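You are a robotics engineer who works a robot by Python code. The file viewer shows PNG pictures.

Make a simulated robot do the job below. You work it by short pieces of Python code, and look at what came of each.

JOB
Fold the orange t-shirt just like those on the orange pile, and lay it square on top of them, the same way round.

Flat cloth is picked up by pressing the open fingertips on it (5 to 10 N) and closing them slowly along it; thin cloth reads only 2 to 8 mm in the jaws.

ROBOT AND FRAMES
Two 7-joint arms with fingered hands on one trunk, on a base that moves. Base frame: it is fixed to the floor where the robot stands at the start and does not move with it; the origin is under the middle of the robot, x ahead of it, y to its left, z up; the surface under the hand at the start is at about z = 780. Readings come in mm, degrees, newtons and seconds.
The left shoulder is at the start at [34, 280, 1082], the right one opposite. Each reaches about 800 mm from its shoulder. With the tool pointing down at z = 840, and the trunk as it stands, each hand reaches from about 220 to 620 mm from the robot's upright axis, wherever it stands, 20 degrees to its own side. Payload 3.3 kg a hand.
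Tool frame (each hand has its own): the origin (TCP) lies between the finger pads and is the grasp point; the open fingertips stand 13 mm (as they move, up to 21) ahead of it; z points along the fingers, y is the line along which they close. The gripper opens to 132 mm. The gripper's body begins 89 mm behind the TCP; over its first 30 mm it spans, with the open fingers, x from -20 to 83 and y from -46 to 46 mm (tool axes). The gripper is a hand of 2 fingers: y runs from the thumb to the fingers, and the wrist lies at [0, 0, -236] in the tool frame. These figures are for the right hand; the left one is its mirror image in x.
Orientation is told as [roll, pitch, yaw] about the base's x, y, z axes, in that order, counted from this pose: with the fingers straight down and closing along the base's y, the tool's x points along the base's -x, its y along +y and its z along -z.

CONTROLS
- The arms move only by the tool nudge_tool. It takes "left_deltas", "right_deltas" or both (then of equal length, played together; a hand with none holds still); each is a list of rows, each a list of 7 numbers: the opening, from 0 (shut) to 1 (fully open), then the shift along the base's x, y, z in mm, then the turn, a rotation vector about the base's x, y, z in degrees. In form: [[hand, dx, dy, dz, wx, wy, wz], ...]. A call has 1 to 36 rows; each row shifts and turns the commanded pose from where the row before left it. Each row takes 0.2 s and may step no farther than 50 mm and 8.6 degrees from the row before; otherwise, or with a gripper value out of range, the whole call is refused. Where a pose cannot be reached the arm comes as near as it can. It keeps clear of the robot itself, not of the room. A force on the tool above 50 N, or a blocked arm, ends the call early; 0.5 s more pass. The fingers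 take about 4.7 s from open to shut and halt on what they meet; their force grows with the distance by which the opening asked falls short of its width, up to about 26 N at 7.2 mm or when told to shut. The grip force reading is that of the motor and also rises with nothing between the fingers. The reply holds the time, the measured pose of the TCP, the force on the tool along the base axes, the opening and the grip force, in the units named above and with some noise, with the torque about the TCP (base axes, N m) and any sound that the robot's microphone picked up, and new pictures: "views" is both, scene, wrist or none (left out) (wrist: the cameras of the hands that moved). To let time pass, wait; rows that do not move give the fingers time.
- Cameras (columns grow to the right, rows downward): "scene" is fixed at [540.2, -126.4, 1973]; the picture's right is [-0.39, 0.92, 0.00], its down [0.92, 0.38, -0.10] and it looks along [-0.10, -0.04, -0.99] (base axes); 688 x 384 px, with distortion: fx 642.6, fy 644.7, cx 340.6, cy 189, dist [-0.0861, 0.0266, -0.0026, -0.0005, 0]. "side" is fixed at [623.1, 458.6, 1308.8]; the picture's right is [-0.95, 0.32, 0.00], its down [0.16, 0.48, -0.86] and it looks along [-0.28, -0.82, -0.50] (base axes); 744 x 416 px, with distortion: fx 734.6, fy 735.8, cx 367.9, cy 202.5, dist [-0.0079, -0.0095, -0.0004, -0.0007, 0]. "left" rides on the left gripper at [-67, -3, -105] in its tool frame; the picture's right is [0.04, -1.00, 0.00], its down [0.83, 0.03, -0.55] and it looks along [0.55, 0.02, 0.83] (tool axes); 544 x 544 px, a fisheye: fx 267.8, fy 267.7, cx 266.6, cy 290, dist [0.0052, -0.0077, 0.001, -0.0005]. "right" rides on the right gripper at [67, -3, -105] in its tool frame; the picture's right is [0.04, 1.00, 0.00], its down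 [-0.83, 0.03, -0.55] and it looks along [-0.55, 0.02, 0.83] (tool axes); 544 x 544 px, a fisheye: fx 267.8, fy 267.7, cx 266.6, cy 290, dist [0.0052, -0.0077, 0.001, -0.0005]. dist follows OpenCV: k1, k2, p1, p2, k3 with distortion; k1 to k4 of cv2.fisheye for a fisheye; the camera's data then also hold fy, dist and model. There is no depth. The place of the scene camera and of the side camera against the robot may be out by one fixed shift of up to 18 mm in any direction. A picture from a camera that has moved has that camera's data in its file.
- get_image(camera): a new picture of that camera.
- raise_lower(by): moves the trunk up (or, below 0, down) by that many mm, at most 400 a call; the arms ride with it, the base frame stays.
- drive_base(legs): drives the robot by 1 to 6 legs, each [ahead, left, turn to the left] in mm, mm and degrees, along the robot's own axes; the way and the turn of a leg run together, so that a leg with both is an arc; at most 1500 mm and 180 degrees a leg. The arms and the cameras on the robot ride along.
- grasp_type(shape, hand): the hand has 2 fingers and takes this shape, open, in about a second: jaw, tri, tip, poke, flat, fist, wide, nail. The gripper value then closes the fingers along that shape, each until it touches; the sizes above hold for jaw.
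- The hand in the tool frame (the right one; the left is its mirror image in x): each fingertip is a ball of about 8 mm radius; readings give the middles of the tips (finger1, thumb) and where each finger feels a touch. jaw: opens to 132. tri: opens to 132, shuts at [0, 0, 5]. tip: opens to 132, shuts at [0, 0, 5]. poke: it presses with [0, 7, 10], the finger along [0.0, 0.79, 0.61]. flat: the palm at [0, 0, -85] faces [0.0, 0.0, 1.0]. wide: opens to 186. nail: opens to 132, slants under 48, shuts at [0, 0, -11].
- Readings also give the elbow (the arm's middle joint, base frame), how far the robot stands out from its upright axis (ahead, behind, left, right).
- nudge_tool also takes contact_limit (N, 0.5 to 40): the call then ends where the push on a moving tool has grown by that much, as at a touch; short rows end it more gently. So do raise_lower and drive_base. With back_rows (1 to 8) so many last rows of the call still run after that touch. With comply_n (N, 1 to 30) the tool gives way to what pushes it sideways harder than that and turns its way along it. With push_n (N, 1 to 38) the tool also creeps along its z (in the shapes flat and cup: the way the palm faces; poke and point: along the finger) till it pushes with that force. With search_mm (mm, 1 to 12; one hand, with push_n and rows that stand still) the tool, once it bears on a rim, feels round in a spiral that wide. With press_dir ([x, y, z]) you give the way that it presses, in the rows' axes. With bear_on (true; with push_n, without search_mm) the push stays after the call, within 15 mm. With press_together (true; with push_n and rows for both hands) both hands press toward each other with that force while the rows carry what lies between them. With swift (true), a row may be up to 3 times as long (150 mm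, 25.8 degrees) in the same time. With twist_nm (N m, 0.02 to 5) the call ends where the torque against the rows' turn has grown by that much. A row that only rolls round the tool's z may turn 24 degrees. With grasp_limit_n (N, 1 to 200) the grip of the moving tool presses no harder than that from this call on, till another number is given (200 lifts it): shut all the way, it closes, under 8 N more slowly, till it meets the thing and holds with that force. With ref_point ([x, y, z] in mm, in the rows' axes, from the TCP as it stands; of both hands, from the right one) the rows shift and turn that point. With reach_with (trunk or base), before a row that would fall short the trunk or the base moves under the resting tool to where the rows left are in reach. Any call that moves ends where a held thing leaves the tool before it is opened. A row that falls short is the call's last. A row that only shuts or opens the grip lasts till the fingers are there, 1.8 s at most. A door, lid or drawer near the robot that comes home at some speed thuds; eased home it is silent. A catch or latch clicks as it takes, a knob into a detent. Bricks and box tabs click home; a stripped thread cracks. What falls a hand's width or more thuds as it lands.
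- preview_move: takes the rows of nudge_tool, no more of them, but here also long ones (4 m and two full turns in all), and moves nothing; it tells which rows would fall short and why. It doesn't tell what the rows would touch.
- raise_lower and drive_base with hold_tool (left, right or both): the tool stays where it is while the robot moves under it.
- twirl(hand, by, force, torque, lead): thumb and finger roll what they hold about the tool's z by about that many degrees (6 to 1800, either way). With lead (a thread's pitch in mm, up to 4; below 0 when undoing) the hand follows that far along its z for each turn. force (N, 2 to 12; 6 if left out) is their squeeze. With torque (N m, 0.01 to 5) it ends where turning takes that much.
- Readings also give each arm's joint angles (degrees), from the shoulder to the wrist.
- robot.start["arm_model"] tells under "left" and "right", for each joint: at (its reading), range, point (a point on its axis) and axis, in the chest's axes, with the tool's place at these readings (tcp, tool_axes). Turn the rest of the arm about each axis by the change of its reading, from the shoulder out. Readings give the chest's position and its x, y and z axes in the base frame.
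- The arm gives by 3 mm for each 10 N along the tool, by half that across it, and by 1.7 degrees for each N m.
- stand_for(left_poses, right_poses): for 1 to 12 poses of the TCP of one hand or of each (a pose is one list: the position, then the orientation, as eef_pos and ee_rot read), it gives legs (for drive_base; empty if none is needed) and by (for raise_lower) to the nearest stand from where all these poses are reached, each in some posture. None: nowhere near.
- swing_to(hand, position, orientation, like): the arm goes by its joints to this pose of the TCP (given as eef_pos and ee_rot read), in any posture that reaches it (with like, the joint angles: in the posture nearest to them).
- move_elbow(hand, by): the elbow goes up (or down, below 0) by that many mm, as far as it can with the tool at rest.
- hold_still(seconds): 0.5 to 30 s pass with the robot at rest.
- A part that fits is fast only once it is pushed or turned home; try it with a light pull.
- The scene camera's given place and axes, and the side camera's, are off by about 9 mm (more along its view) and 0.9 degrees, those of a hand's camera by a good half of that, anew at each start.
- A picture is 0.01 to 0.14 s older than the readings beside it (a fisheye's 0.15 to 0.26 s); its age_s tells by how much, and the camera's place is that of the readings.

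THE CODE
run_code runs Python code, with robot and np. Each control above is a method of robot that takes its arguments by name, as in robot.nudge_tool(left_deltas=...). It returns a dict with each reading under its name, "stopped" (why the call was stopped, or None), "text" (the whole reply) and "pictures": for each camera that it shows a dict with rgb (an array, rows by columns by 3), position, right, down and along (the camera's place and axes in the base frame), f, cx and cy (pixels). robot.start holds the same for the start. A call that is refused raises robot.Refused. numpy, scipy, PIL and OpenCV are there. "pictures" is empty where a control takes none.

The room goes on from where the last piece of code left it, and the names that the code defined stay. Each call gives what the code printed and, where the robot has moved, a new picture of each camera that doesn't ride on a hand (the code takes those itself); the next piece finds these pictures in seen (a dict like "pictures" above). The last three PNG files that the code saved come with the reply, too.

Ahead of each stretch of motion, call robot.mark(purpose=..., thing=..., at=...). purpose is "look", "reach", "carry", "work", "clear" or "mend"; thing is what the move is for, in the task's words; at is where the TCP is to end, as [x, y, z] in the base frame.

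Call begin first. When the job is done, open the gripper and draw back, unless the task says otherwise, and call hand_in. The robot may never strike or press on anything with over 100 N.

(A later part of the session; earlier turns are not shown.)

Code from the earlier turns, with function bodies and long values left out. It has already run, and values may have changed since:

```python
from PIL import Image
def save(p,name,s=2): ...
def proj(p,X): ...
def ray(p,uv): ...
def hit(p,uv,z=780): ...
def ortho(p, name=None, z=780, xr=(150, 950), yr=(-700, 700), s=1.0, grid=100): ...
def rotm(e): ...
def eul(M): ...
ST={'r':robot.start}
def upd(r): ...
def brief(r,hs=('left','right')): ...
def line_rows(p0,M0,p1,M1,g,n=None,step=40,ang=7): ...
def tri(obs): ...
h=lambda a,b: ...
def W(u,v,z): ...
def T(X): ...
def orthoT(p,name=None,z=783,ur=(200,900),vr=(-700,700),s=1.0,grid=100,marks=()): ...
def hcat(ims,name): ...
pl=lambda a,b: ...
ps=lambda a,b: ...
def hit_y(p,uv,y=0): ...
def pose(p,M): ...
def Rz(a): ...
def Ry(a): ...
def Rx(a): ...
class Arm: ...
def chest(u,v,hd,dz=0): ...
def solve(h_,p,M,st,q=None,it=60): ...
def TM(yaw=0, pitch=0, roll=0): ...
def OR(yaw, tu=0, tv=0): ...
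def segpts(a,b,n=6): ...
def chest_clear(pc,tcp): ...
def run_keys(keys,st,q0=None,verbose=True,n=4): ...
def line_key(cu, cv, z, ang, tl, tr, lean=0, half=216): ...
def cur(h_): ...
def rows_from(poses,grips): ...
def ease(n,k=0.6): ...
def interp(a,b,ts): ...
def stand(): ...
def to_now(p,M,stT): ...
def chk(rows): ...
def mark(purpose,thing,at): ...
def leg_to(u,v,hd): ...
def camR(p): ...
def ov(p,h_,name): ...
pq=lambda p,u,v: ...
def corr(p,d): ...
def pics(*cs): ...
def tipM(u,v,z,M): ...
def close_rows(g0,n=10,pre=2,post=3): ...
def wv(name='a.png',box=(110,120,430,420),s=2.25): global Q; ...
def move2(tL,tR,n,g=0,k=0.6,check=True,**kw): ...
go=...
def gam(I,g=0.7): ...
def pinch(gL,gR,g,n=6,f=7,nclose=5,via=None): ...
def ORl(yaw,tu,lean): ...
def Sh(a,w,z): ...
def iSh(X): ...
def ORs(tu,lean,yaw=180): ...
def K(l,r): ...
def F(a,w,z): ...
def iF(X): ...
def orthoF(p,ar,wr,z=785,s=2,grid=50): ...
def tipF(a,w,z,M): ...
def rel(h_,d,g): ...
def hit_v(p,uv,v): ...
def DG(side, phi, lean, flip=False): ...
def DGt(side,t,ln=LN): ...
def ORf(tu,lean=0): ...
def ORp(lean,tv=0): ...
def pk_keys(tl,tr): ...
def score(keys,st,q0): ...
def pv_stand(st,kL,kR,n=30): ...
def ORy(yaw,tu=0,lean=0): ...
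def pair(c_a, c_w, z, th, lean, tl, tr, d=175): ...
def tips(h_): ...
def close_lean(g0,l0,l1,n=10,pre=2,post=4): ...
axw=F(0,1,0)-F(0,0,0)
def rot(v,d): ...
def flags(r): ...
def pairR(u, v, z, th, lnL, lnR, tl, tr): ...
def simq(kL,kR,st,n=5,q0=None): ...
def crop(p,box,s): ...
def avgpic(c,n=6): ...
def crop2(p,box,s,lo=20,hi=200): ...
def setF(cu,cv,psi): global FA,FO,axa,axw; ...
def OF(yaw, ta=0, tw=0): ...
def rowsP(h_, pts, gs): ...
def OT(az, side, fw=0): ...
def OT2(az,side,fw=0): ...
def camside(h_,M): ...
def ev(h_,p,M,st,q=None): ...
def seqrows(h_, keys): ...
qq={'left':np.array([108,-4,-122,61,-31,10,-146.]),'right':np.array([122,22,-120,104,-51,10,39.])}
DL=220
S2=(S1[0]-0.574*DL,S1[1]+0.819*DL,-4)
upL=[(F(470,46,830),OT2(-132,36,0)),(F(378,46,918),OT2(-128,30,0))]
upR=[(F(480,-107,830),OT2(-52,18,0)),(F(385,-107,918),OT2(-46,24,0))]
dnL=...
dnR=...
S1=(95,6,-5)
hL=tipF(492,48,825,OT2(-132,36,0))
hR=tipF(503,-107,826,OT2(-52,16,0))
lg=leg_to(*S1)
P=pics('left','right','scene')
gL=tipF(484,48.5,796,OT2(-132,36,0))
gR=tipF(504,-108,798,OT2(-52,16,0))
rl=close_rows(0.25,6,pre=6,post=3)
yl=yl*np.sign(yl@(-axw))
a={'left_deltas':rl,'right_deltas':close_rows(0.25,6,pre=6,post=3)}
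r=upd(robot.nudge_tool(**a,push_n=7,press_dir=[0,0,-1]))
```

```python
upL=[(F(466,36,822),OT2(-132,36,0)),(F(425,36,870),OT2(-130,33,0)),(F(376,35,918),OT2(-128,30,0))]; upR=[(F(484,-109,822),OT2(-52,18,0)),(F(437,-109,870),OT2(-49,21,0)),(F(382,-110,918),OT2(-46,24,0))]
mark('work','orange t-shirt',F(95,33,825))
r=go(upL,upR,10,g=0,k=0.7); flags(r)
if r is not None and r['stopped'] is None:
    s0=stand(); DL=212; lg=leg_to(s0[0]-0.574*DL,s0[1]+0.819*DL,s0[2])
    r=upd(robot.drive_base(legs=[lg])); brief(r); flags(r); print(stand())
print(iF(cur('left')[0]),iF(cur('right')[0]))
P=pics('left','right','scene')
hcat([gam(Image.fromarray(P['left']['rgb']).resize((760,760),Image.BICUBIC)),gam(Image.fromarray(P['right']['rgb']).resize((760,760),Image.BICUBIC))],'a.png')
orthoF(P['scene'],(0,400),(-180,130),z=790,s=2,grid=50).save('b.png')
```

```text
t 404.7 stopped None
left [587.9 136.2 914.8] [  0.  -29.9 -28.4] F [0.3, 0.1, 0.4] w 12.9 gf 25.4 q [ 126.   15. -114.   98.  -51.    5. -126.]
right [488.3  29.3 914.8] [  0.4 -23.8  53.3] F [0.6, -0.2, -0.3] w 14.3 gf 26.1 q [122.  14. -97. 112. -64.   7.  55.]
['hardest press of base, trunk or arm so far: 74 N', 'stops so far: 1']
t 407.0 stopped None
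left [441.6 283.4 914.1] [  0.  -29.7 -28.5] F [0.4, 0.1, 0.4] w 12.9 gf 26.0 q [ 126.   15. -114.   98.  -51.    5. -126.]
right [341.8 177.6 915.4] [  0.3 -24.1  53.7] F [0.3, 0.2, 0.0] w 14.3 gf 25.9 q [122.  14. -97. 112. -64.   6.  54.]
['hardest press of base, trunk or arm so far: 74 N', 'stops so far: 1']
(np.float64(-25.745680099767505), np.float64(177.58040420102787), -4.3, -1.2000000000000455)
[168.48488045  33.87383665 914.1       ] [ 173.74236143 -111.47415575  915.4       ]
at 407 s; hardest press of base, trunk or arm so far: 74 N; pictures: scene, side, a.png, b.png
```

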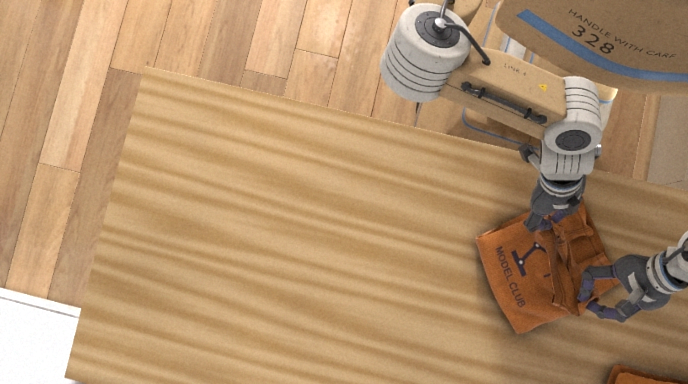

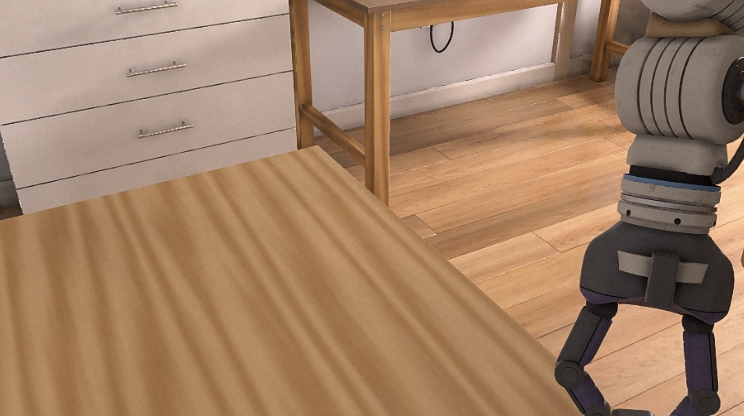

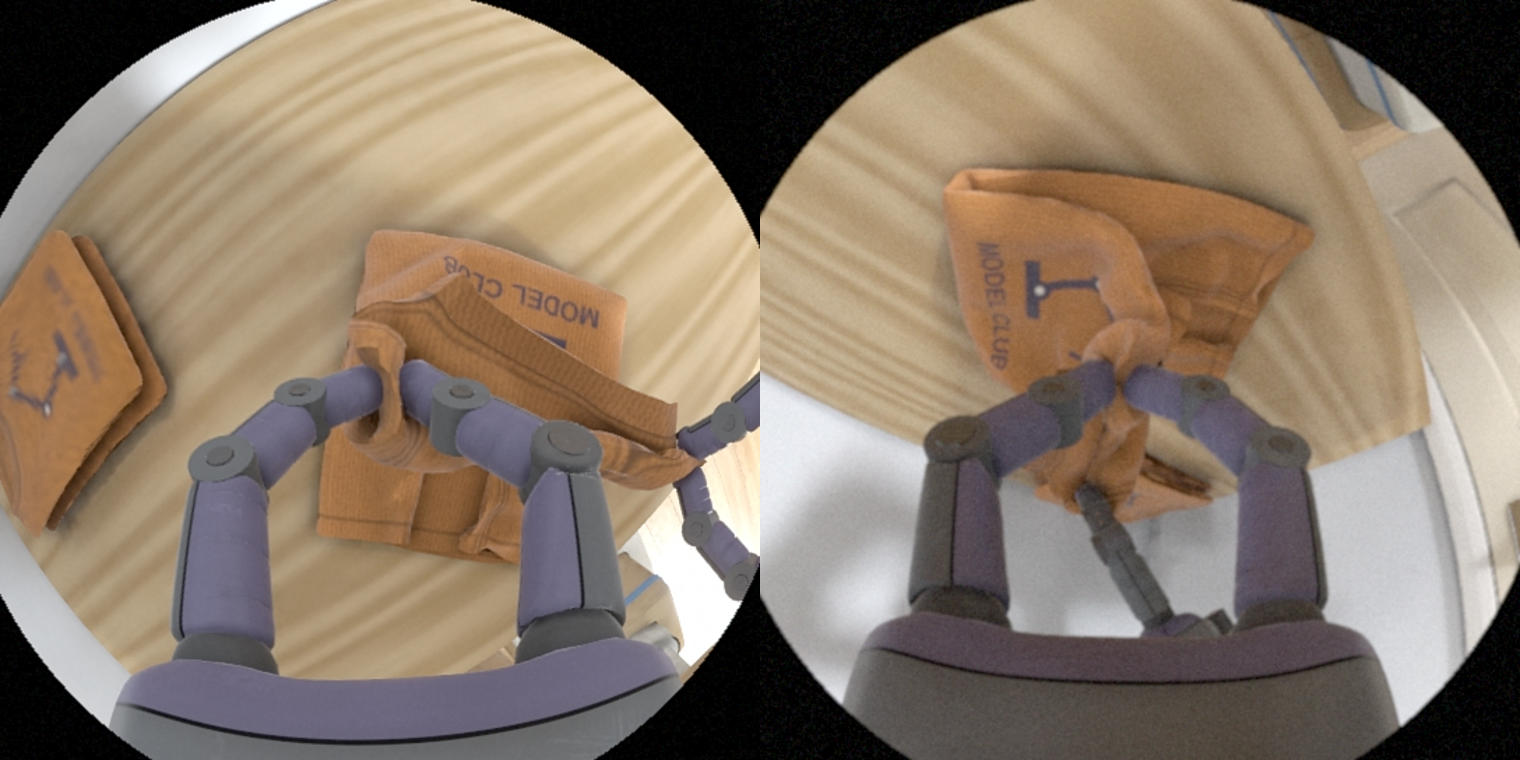

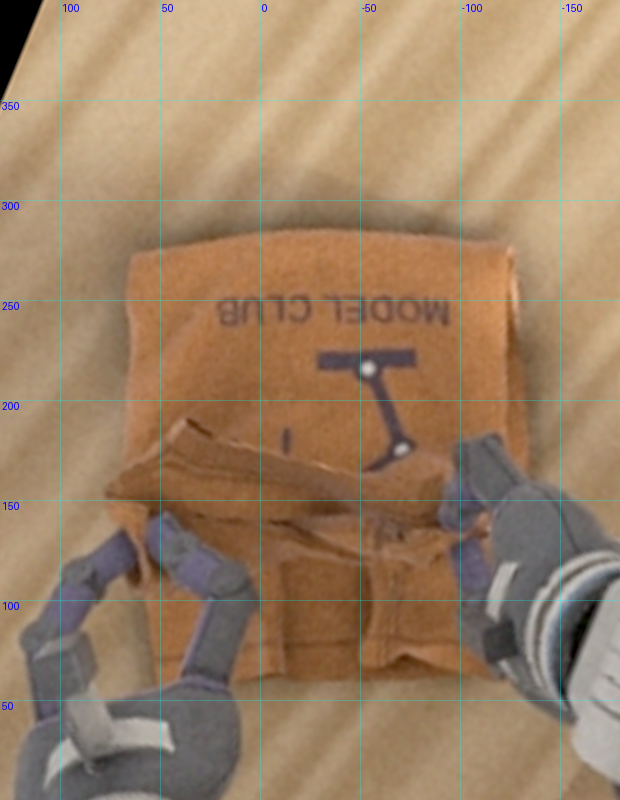

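```python
P=pics('scene','side'); Q=pics('left','right')
hcat([gam(Image.fromarray(P['scene']['rgb']).resize((1032,576))),gam(Image.fromarray(P['side']['rgb']).resize((1030,576)))],'a.png')
hcat([gam(Image.fromarray(Q[c]['rgb']).resize((816,816))) for c in Q],'b.png')
orthoF(P['scene'],(-100,420),(-260,260),785,2).save('c.png')
brief(ST['r']); print(stand()); print(iF(cur('left')[0]),iF(cur('right')[0]))
print(tips('left'),tips('right'))
```

```text
t 407.0 stopped None
left [441.6 283.4 914.1] [  0.  -29.7 -28.5] F [0.4, 0.1, 0.4] w 12.9 gf 26.0 q [ 126.   15. -114.   98.  -51.    5. -126.]
right [341.8 177.6 915.4] [  0.3 -24.1  53.7] F [0.3, 0.2, 0.0] w 14.3 gf 25.9 q [122.  14. -97. 112. -64.   6.  54.]
(np.float64(-25.745680099767505), np.float64(177.58040420102787), -4.3, -1.2000000000000455)
[168.48488045  33.87383665 914.1       ] [ 173.74236143 -111.47415575  915.4       ]
[array([167.8,  40.6, 911.7]), array([173. ,  24.1, 913. ])] [array([ 166.8, -112.2,  914.8]), array([ 183.2, -109.3,  913.5])]
at 407 s; hardest press of base, trunk or arm so far: 74 N; pictures: b.png, c.png
```

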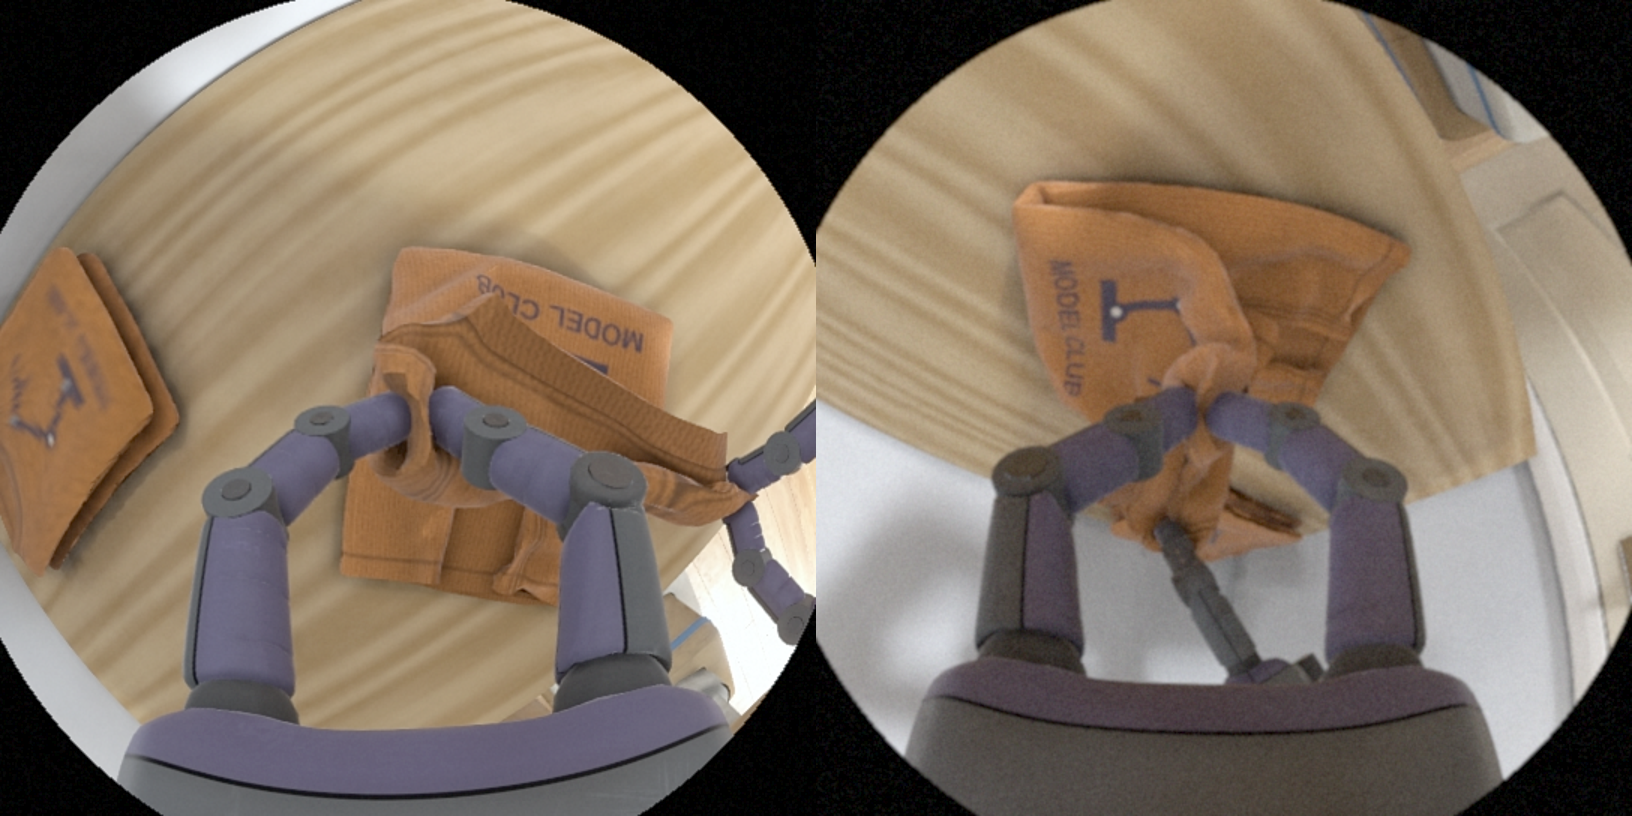

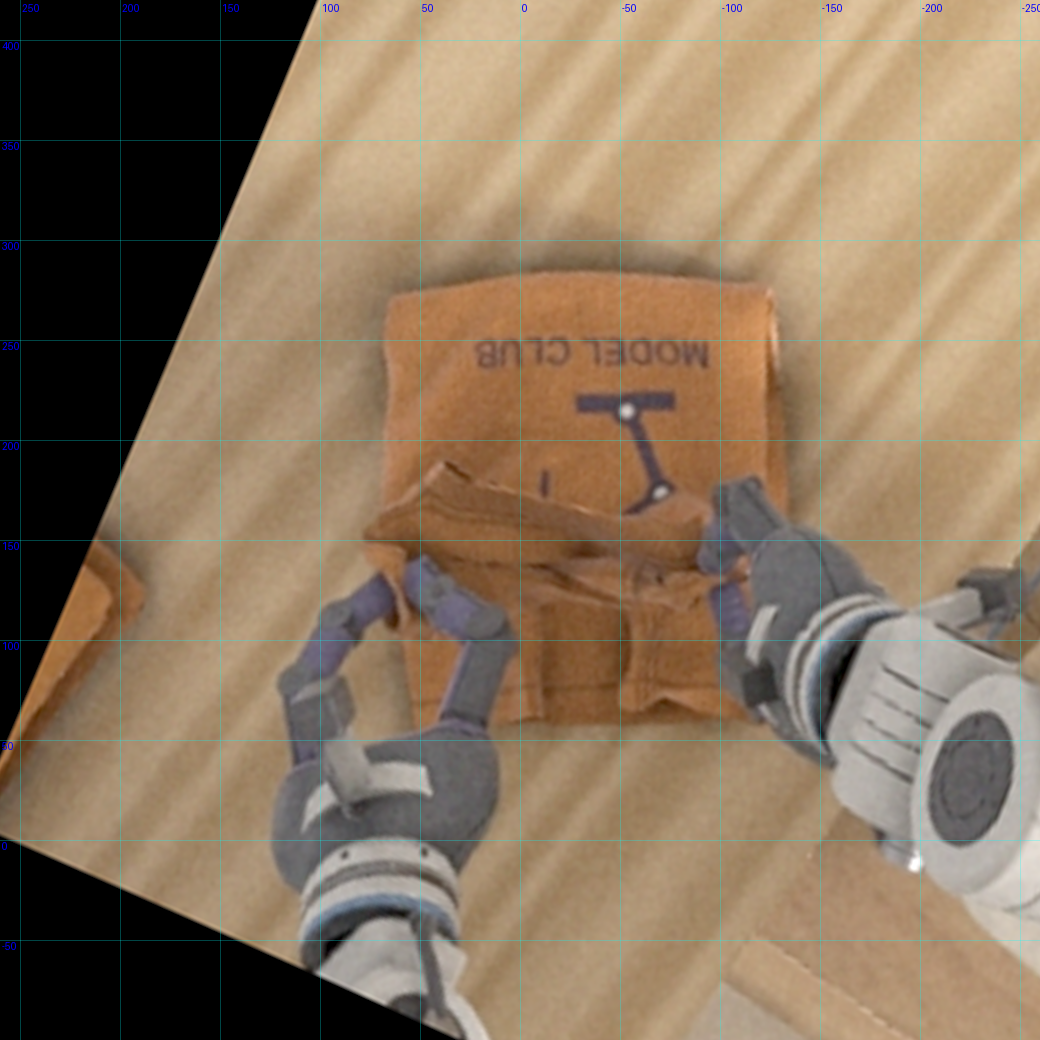

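```python
gam(Image.fromarray(P['side']['rgb']).resize((1488,832),Image.BICUBIC)).save('a.png')
gam(Image.fromarray(P['scene']['rgb']).resize((1376,768),Image.BICUBIC)).save('b.png')
```

```text
at 407 s; hardest press of base, trunk or arm so far: 74 N; pictures: a.png, b.png
```

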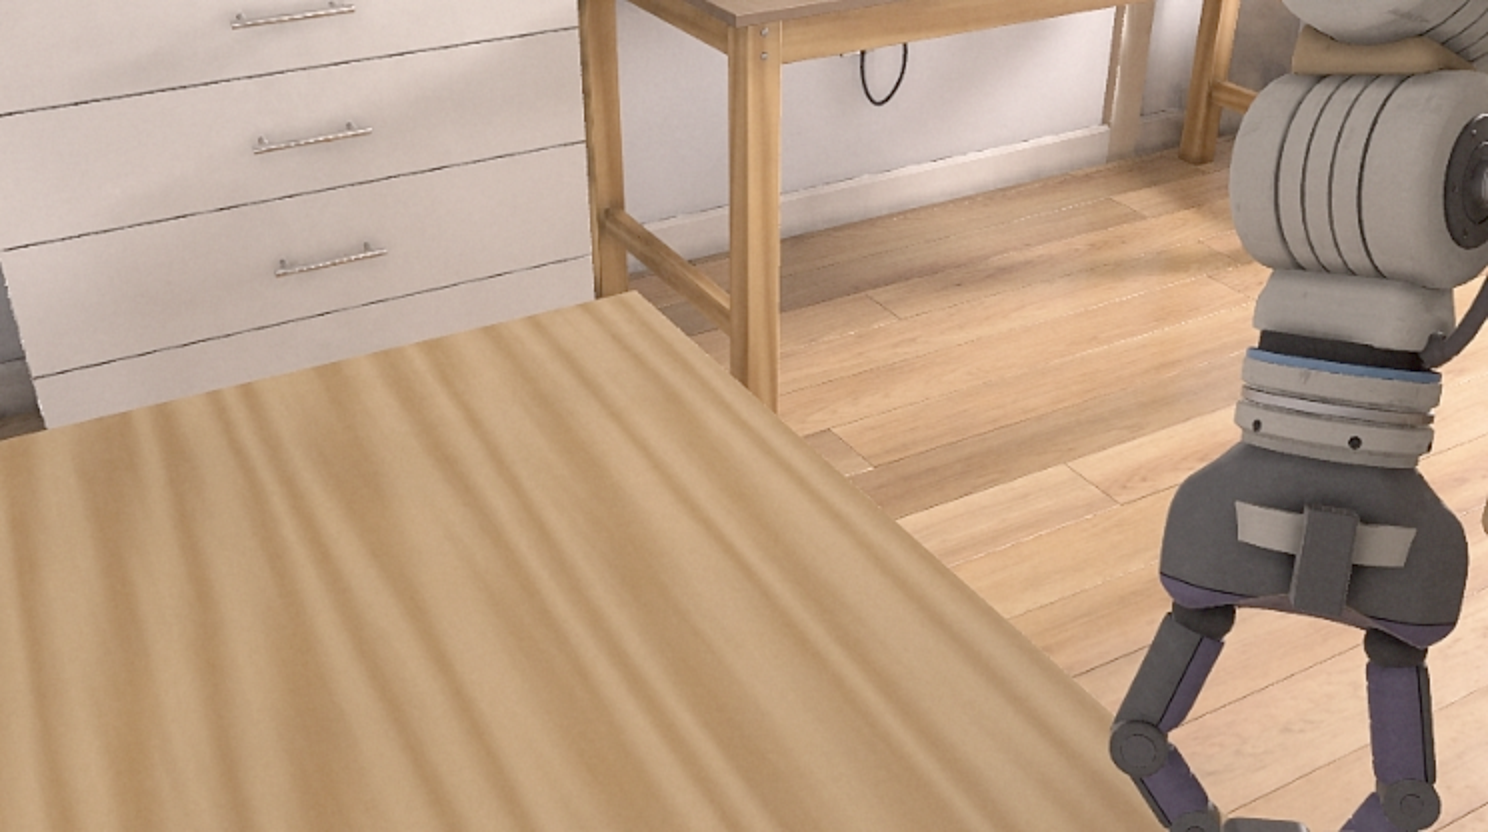

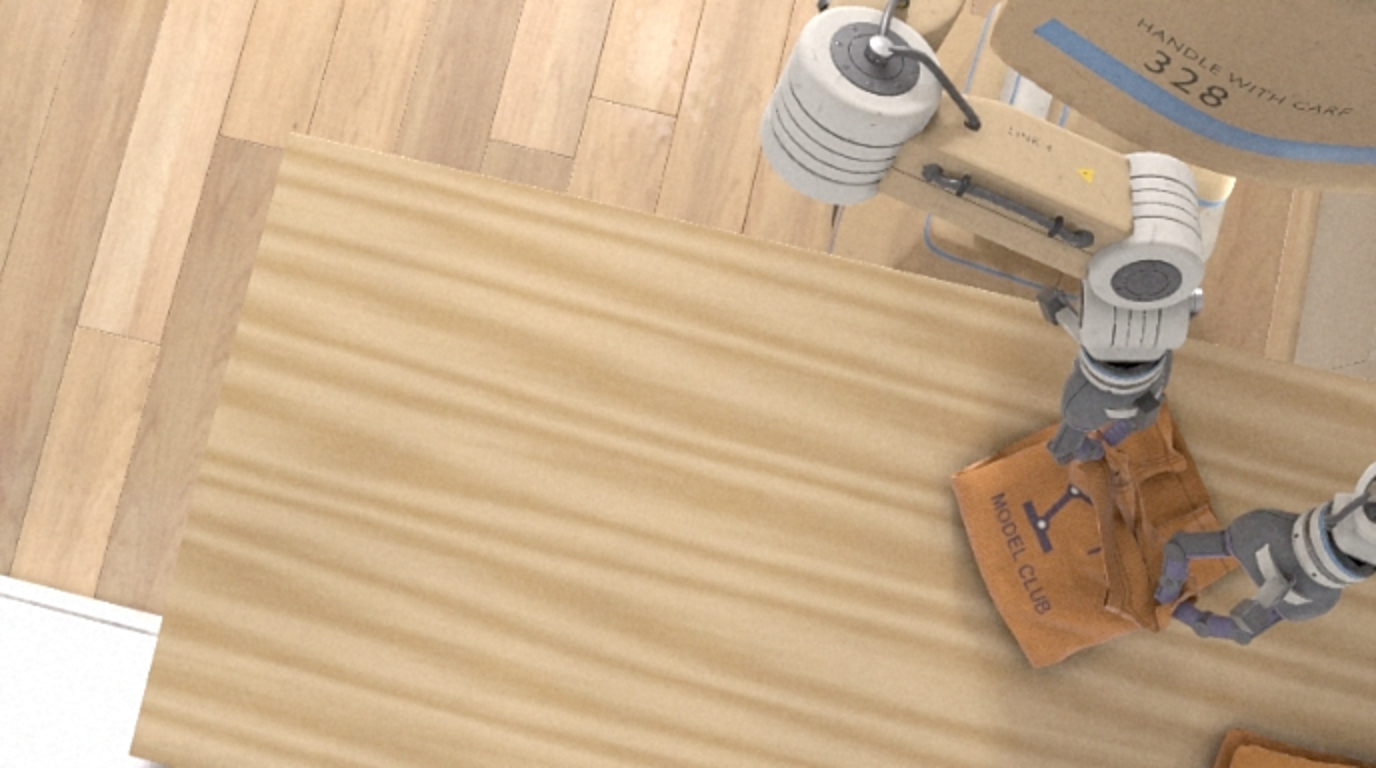

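```python
kL=[(F(108,34,845),OT2(-126,28,0))]; kR=[(F(110,-110,845),OT2(-40,28,0))]
simq(kL,kR,stand())
mark('work','orange t-shirt',kL[-1][0])
r=go(kL,kR,9,g=0)
if r:
    flags(r); P=pics('scene'); Q=pics('left','right')
    hcat([gam(Image.fromarray(Q[c]['rgb']).resize((816,816))) for c in Q],'b.png')
    orthoF(P['scene'],(-60,360),(-220,200),800,2.4).save('c.png')
```

```text
l 1 [ 120.   22. -118.  111.  -49.   -7. -124.] 0 0 elb [ 292.  521. 1191.]
r 1 [ 116.    5. -105.  117.  -53.  -10.   58.] 0 0 elb [ 261. -125. 1184.]
t 409.4 stopped None
left [399.1 326.9 845.3] [  0.  -28.1 -26.7] F [0.5, 0.1, 0.7] w 12.9 gf 25.9 q [ 121.   23. -118.  113.  -50.   -8. -123.]
right [298.1 224.8 845.2] [  0.1 -28.   59.4] F [-0.1, 0.2, 0.2] w 14.3 gf 26.6 q [ 113.    6. -100.  117.  -59.  -11.   57.]
['hardest press of base, trunk or arm so far: 74 N', 'stops so far: 1']
at 410 s; hardest press of base, trunk or arm so far: 74 N; pictures: scene, side, b.png, c.png
```

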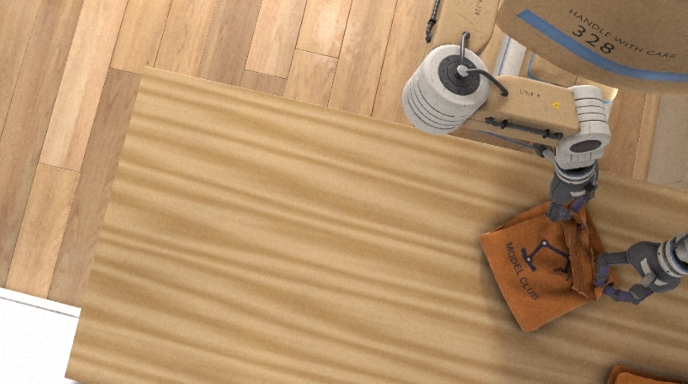

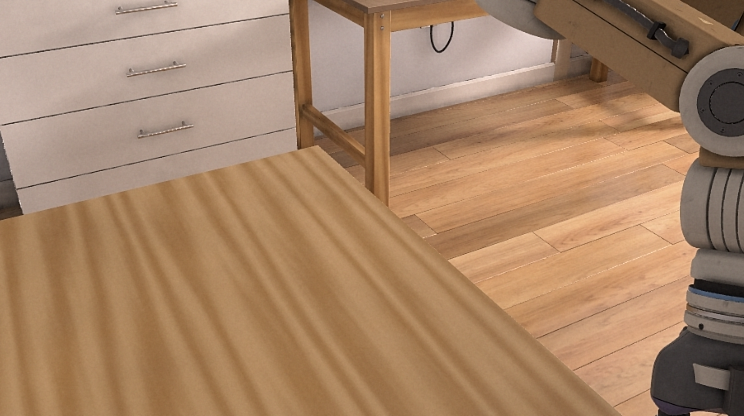

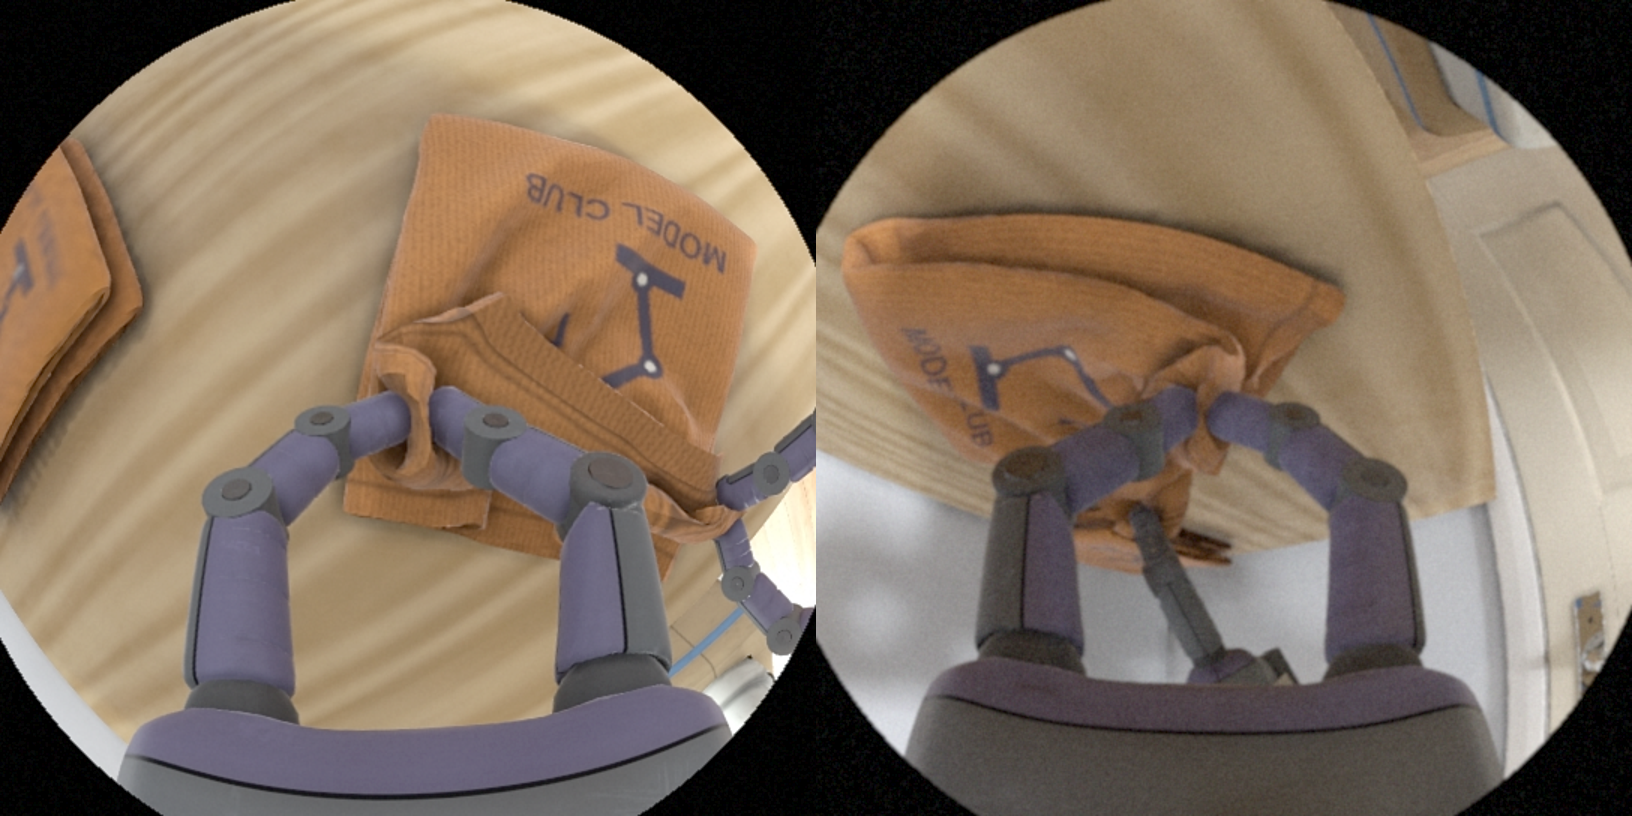

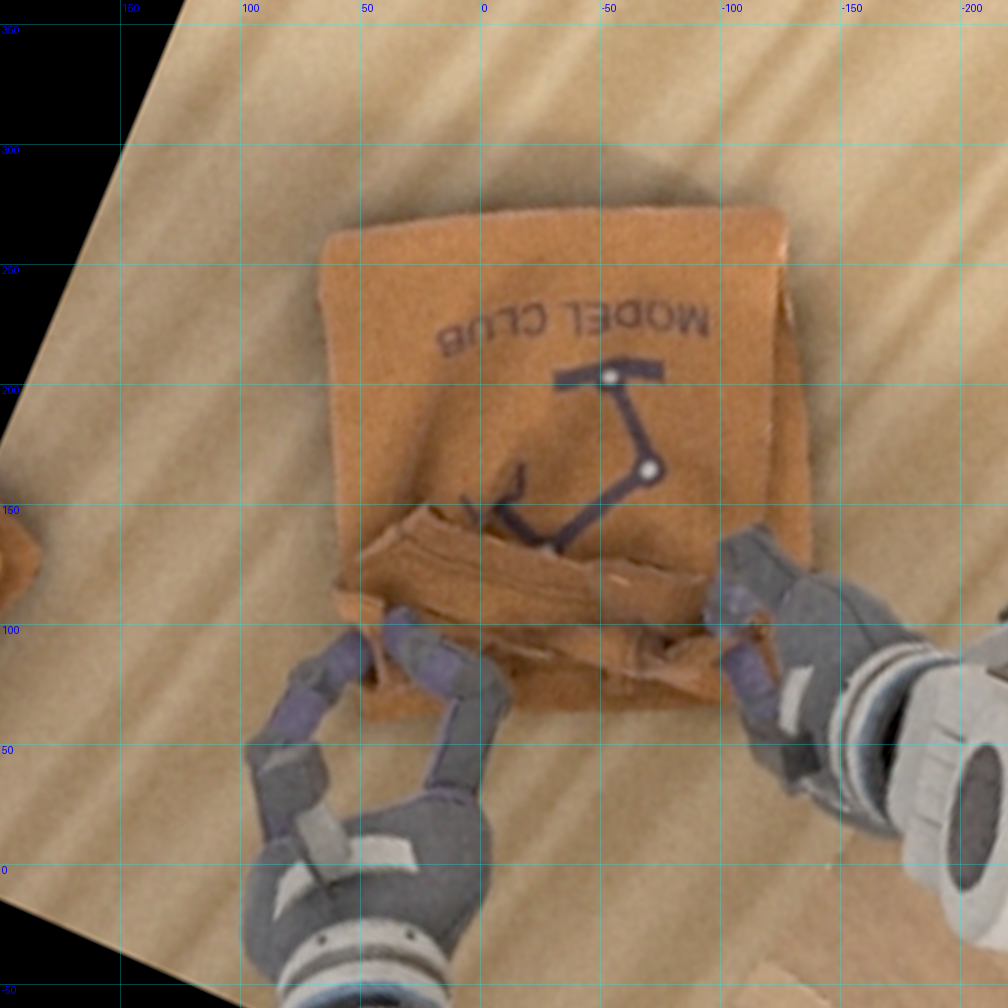

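```python
kL=[(F(114,29,820),OT2(-126,28,0))]; kR=[(F(111,-119,820),OT2(-40,28,0))]
simq(kL,kR,stand())
mark('work','orange t-shirt',kL[-1][0])
r=go(kL,kR,4,g=0)
if r:
    flags(r); P=pics('scene'); Q=pics('left','right')
    hcat([gam(Image.fromarray(Q[c]['rgb']).resize((816,816))) for c in Q],'b.png')
    orthoF(P['scene'],(-60,360),(-220,200),800,2.4).save('c.png')
```

```text
l 1 [ 115.   21. -118.  110.  -49.  -11. -125.] 0 0 elb [ 301.  513. 1171.]
r 1 [ 111.    6. -106.  118.  -55.  -15.   57.] 0 0 elb [ 269. -129. 1159.]
t 410.9 stopped None
left [399.4 318.7 819.8] [  0.  -28.  -26.2] F [0.5, 0.4, 1.1] w 12.9 gf 26.2 q [ 117.   20. -119.  112.  -49.  -11. -122.]
right [292.5 216.4 819.9] [  0.1 -28.   59.4] F [-0.2, 0.4, 0.4] w 14.3 gf 25.8 q [ 109.    6. -102.  119.  -58.  -16.   57.]
['hardest press of base, trunk or arm so far: 74 N', 'stops so far: 1']
at 411 s; hardest press of base, trunk or arm so far: 74 N; pictures: scene, side, b.png, c.png
```

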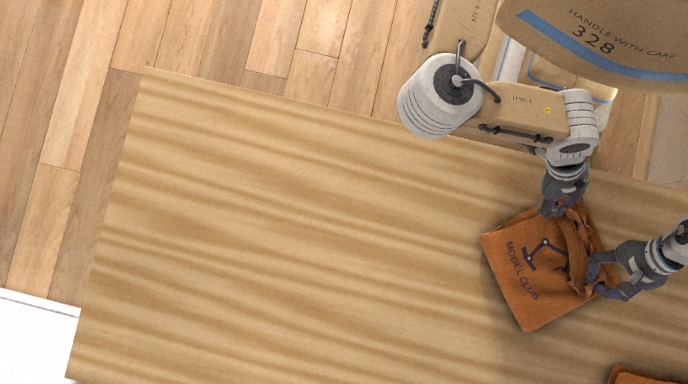

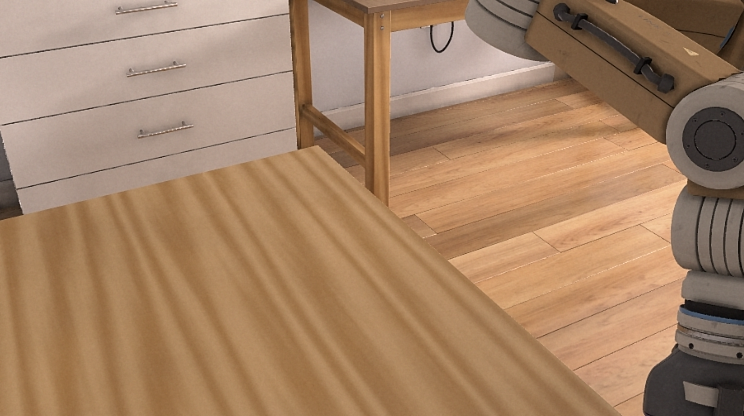

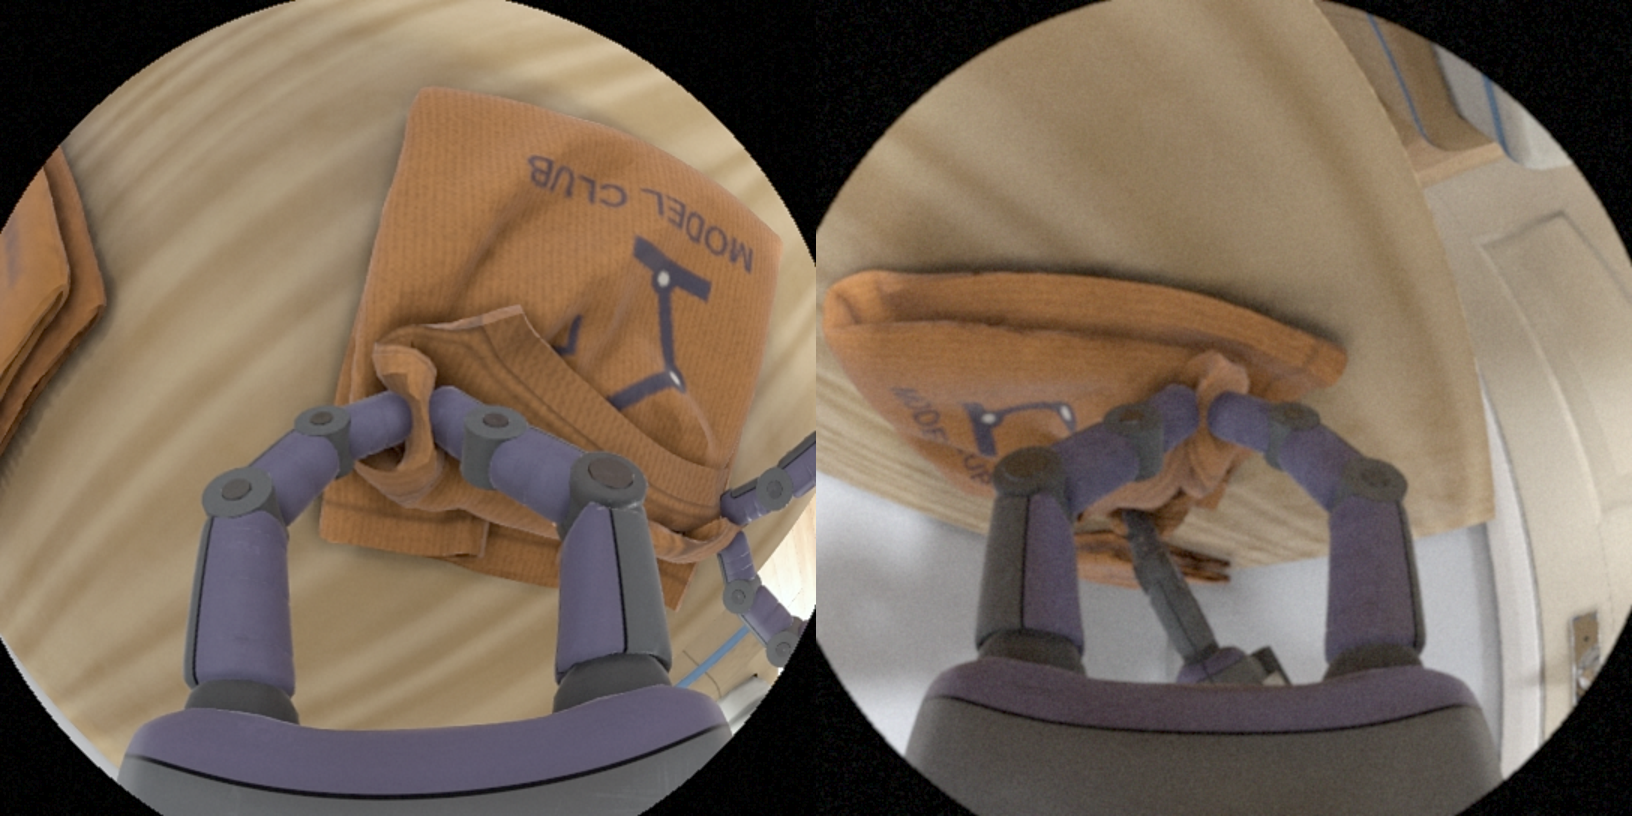

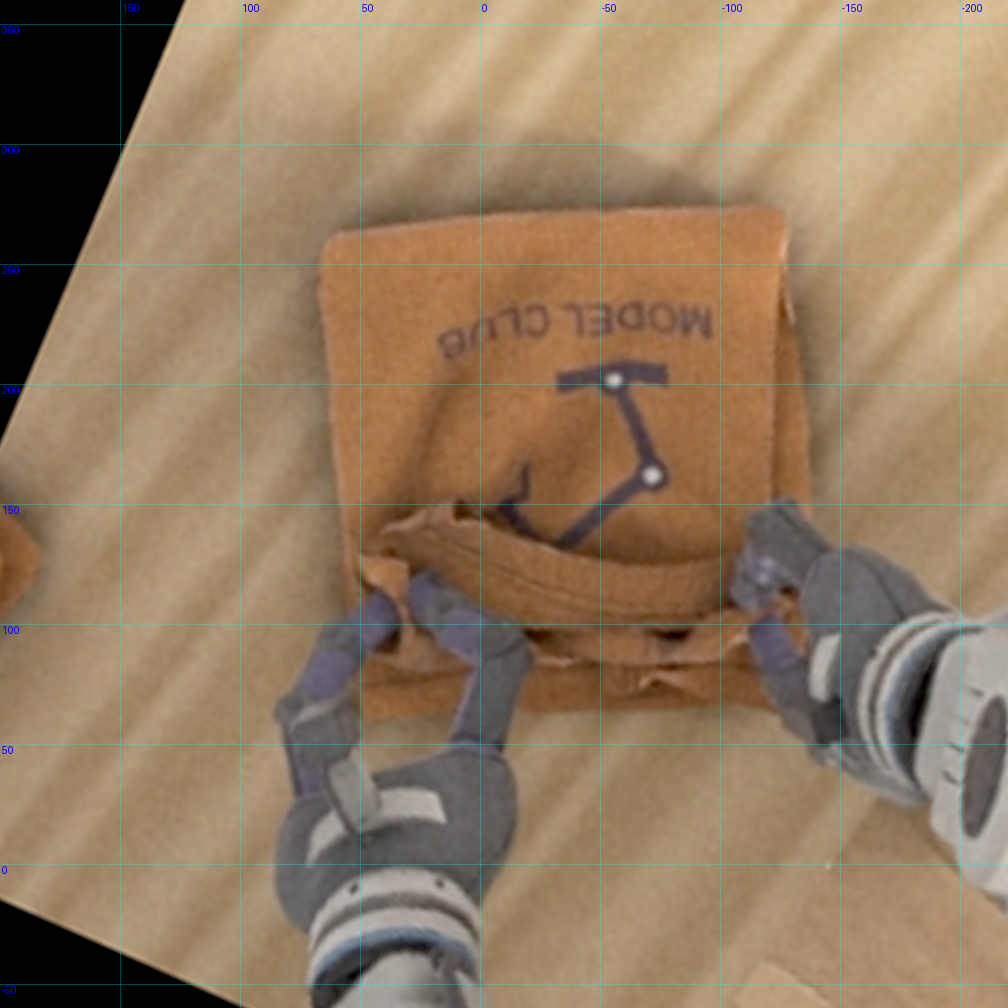

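```python
pL,ML=cur('left'); pR,MR=cur('right')
mark('clear','orange t-shirt',F(125,25,875))
rl=seqrows('left',[((pL,ML),0.32,1),((pL,ML),0.32,1),((F(112,29,845),ML),0.32,2),((F(125,25,875),ML),0.32,2)])
rr=seqrows('right',[((pR,MR),0.32,1),((pR,MR),0.32,1),((F(109,-123,845),MR),0.32,2),((F(122,-125,875),MR),0.32,2)])
print(robot.preview_move(left_deltas=rl,right_deltas=rr)['text'][:200])
r=upd(robot.nudge_tool(left_deltas=rl,right_deltas=rr)); brief(r); flags(r)
P=pics('scene'); Q=pics('left','right')
hcat([gam(Image.fromarray(Q[c]['rgb']).resize((816,816))) for c in Q],'b.png')
orthoF(P['scene'],(-60,360),(-220,200),800,2.4).save('c.png')
```

```text
every row is in reach
left fingertips at the last pose, as now bent (base frame): [[409.0, 314.0, 873.0], [401.0, 298.0, 873.0]]
right fingertips at the last pose, as now bent (base frame): [[290.0, 2
t 413.2 stopped None
left [404.4 308.1 874.5] [ -0.1 -28.  -26.1] F [0.4, 0.3, 0.6] w 42.3 gf 0.0 q [ 124.   20. -114.  110.  -53.   -3. -120.]
right [295.4 204.4 875.4] [  0.1 -28.   59.5] F [0.1, 0.5, 0.2] w 42.7 gf 0.1 q [117.  10. -98. 122. -60.  -7.  59.]
['hardest press of base, trunk or arm so far: 74 N', 'stops so far: 1']
at 414 s; hardest press of base, trunk or arm so far: 74 N; pictures: scene, side, b.png, c.png
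```

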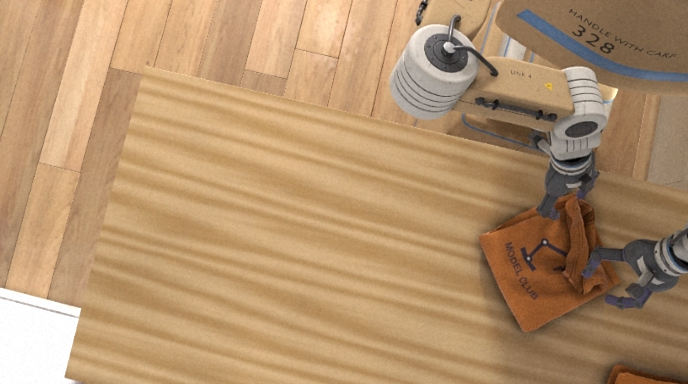

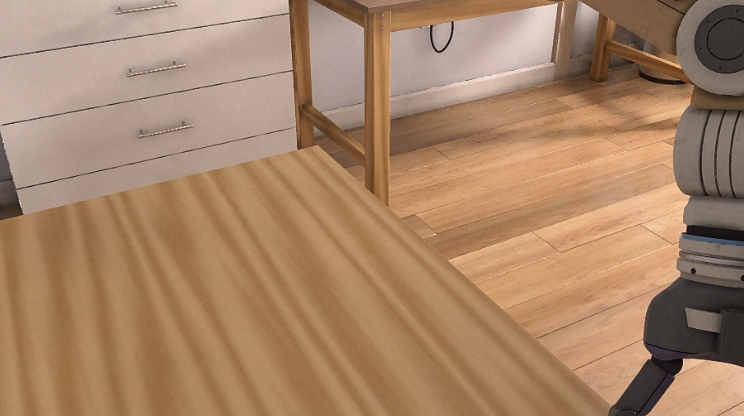

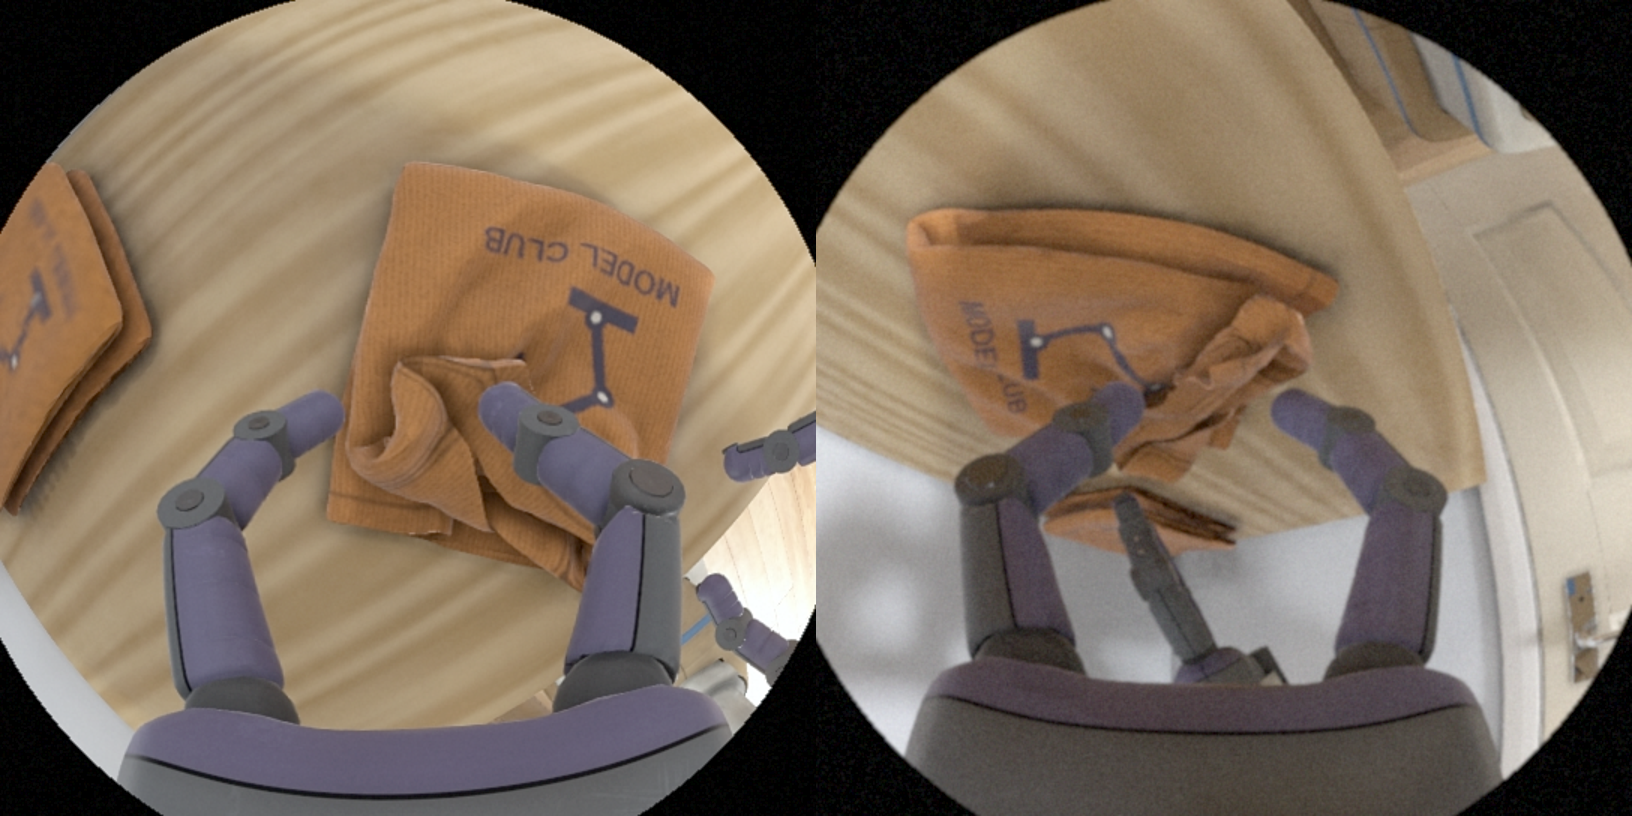

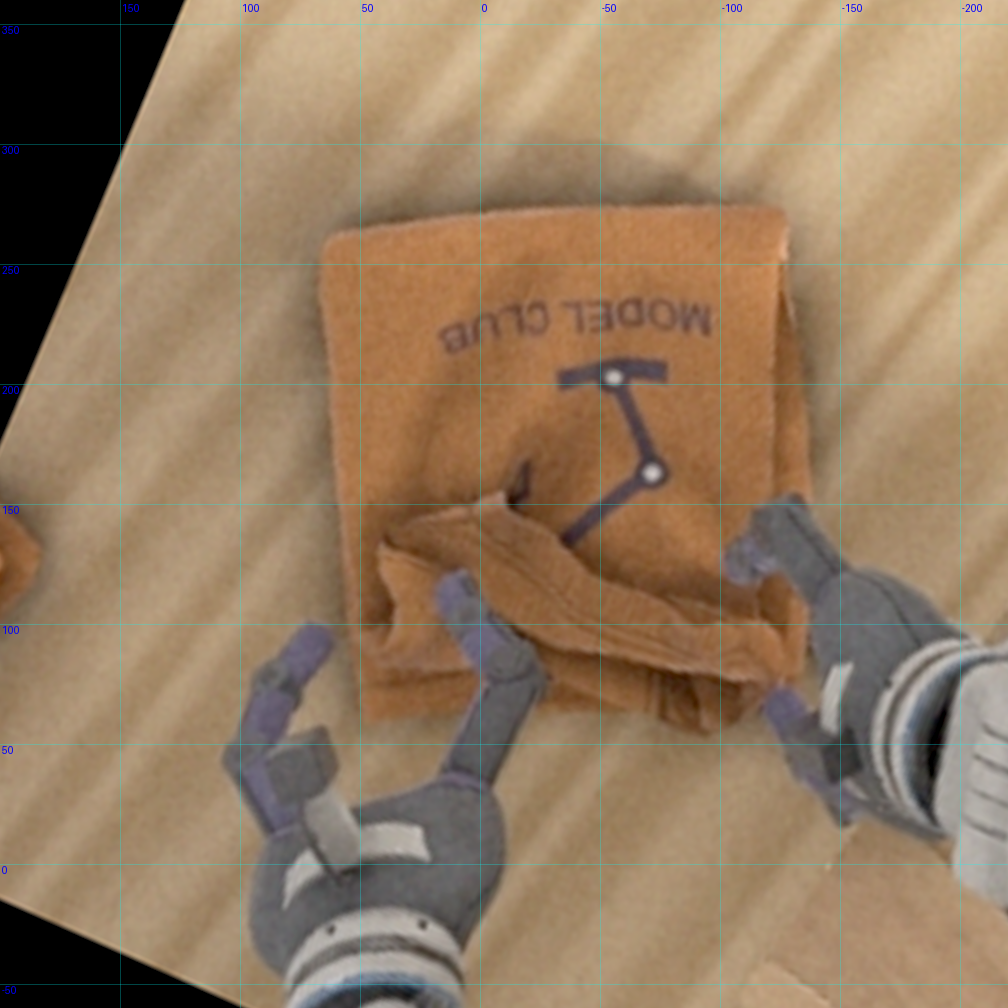

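```python
Q={c:avgpic(c,3) for c in ('left','right')}
hcat([crop(Q['left'],(200,90,500,410),3),crop(Q['right'],(40,110,370,370),3)],'a.png')
for nm,l,rr_ in [('base',(595/1.5,317/1.5),((1036-816)/1.5,342/1.5)),('elbow',(602/1.5,397/1.5),((1108-816)/1.5,331/1.5))]:
    X,e=tri([(Q['left'],np.array(l)),(Q['right'],np.array(rr_))]); print(nm,iF(X).round(1),e)
sc=P['scene']
def sp(a,w,z=800): return proj(sc,F(a,w,z))
for nm,l,s_ in [('base',(595/1.5,317/1.5),sp(203,-55.5)),('elbow',(602/1.5,397/1.5),sp(163,-71.5)),('Lsh',(398/1.5,363/1.5),sp(135,42)),('Lneck',(523/1.5,360/1.5),sp(154,-10))]:
    X,e=tri([(Q['left'],np.array(l)),(sc,np.array(s_))]); print(nm,iF(X).round(1),e)
```

```text
base [203.9 -55.6 801. ] [np.float64(1.3), np.float64(1.2)]
elbow [163.8 -72.1 799.5] [np.float64(0.9), np.float64(0.9)]
base [203.1 -55.6 800.4] [np.float64(0.2), np.float64(0.0)]
elbow [163.1 -71.6 800.4] [np.float64(0.1), np.float64(0.0)]
Lsh [144.1  36.1 827.8] [np.float64(1.0), np.float64(0.3)]
Lneck [162.4 -14.9 828.3] [np.float64(1.6), np.float64(0.5)]
at 414 s; hardest press of base, trunk or arm so far: 74 N; pictures: a.png
```

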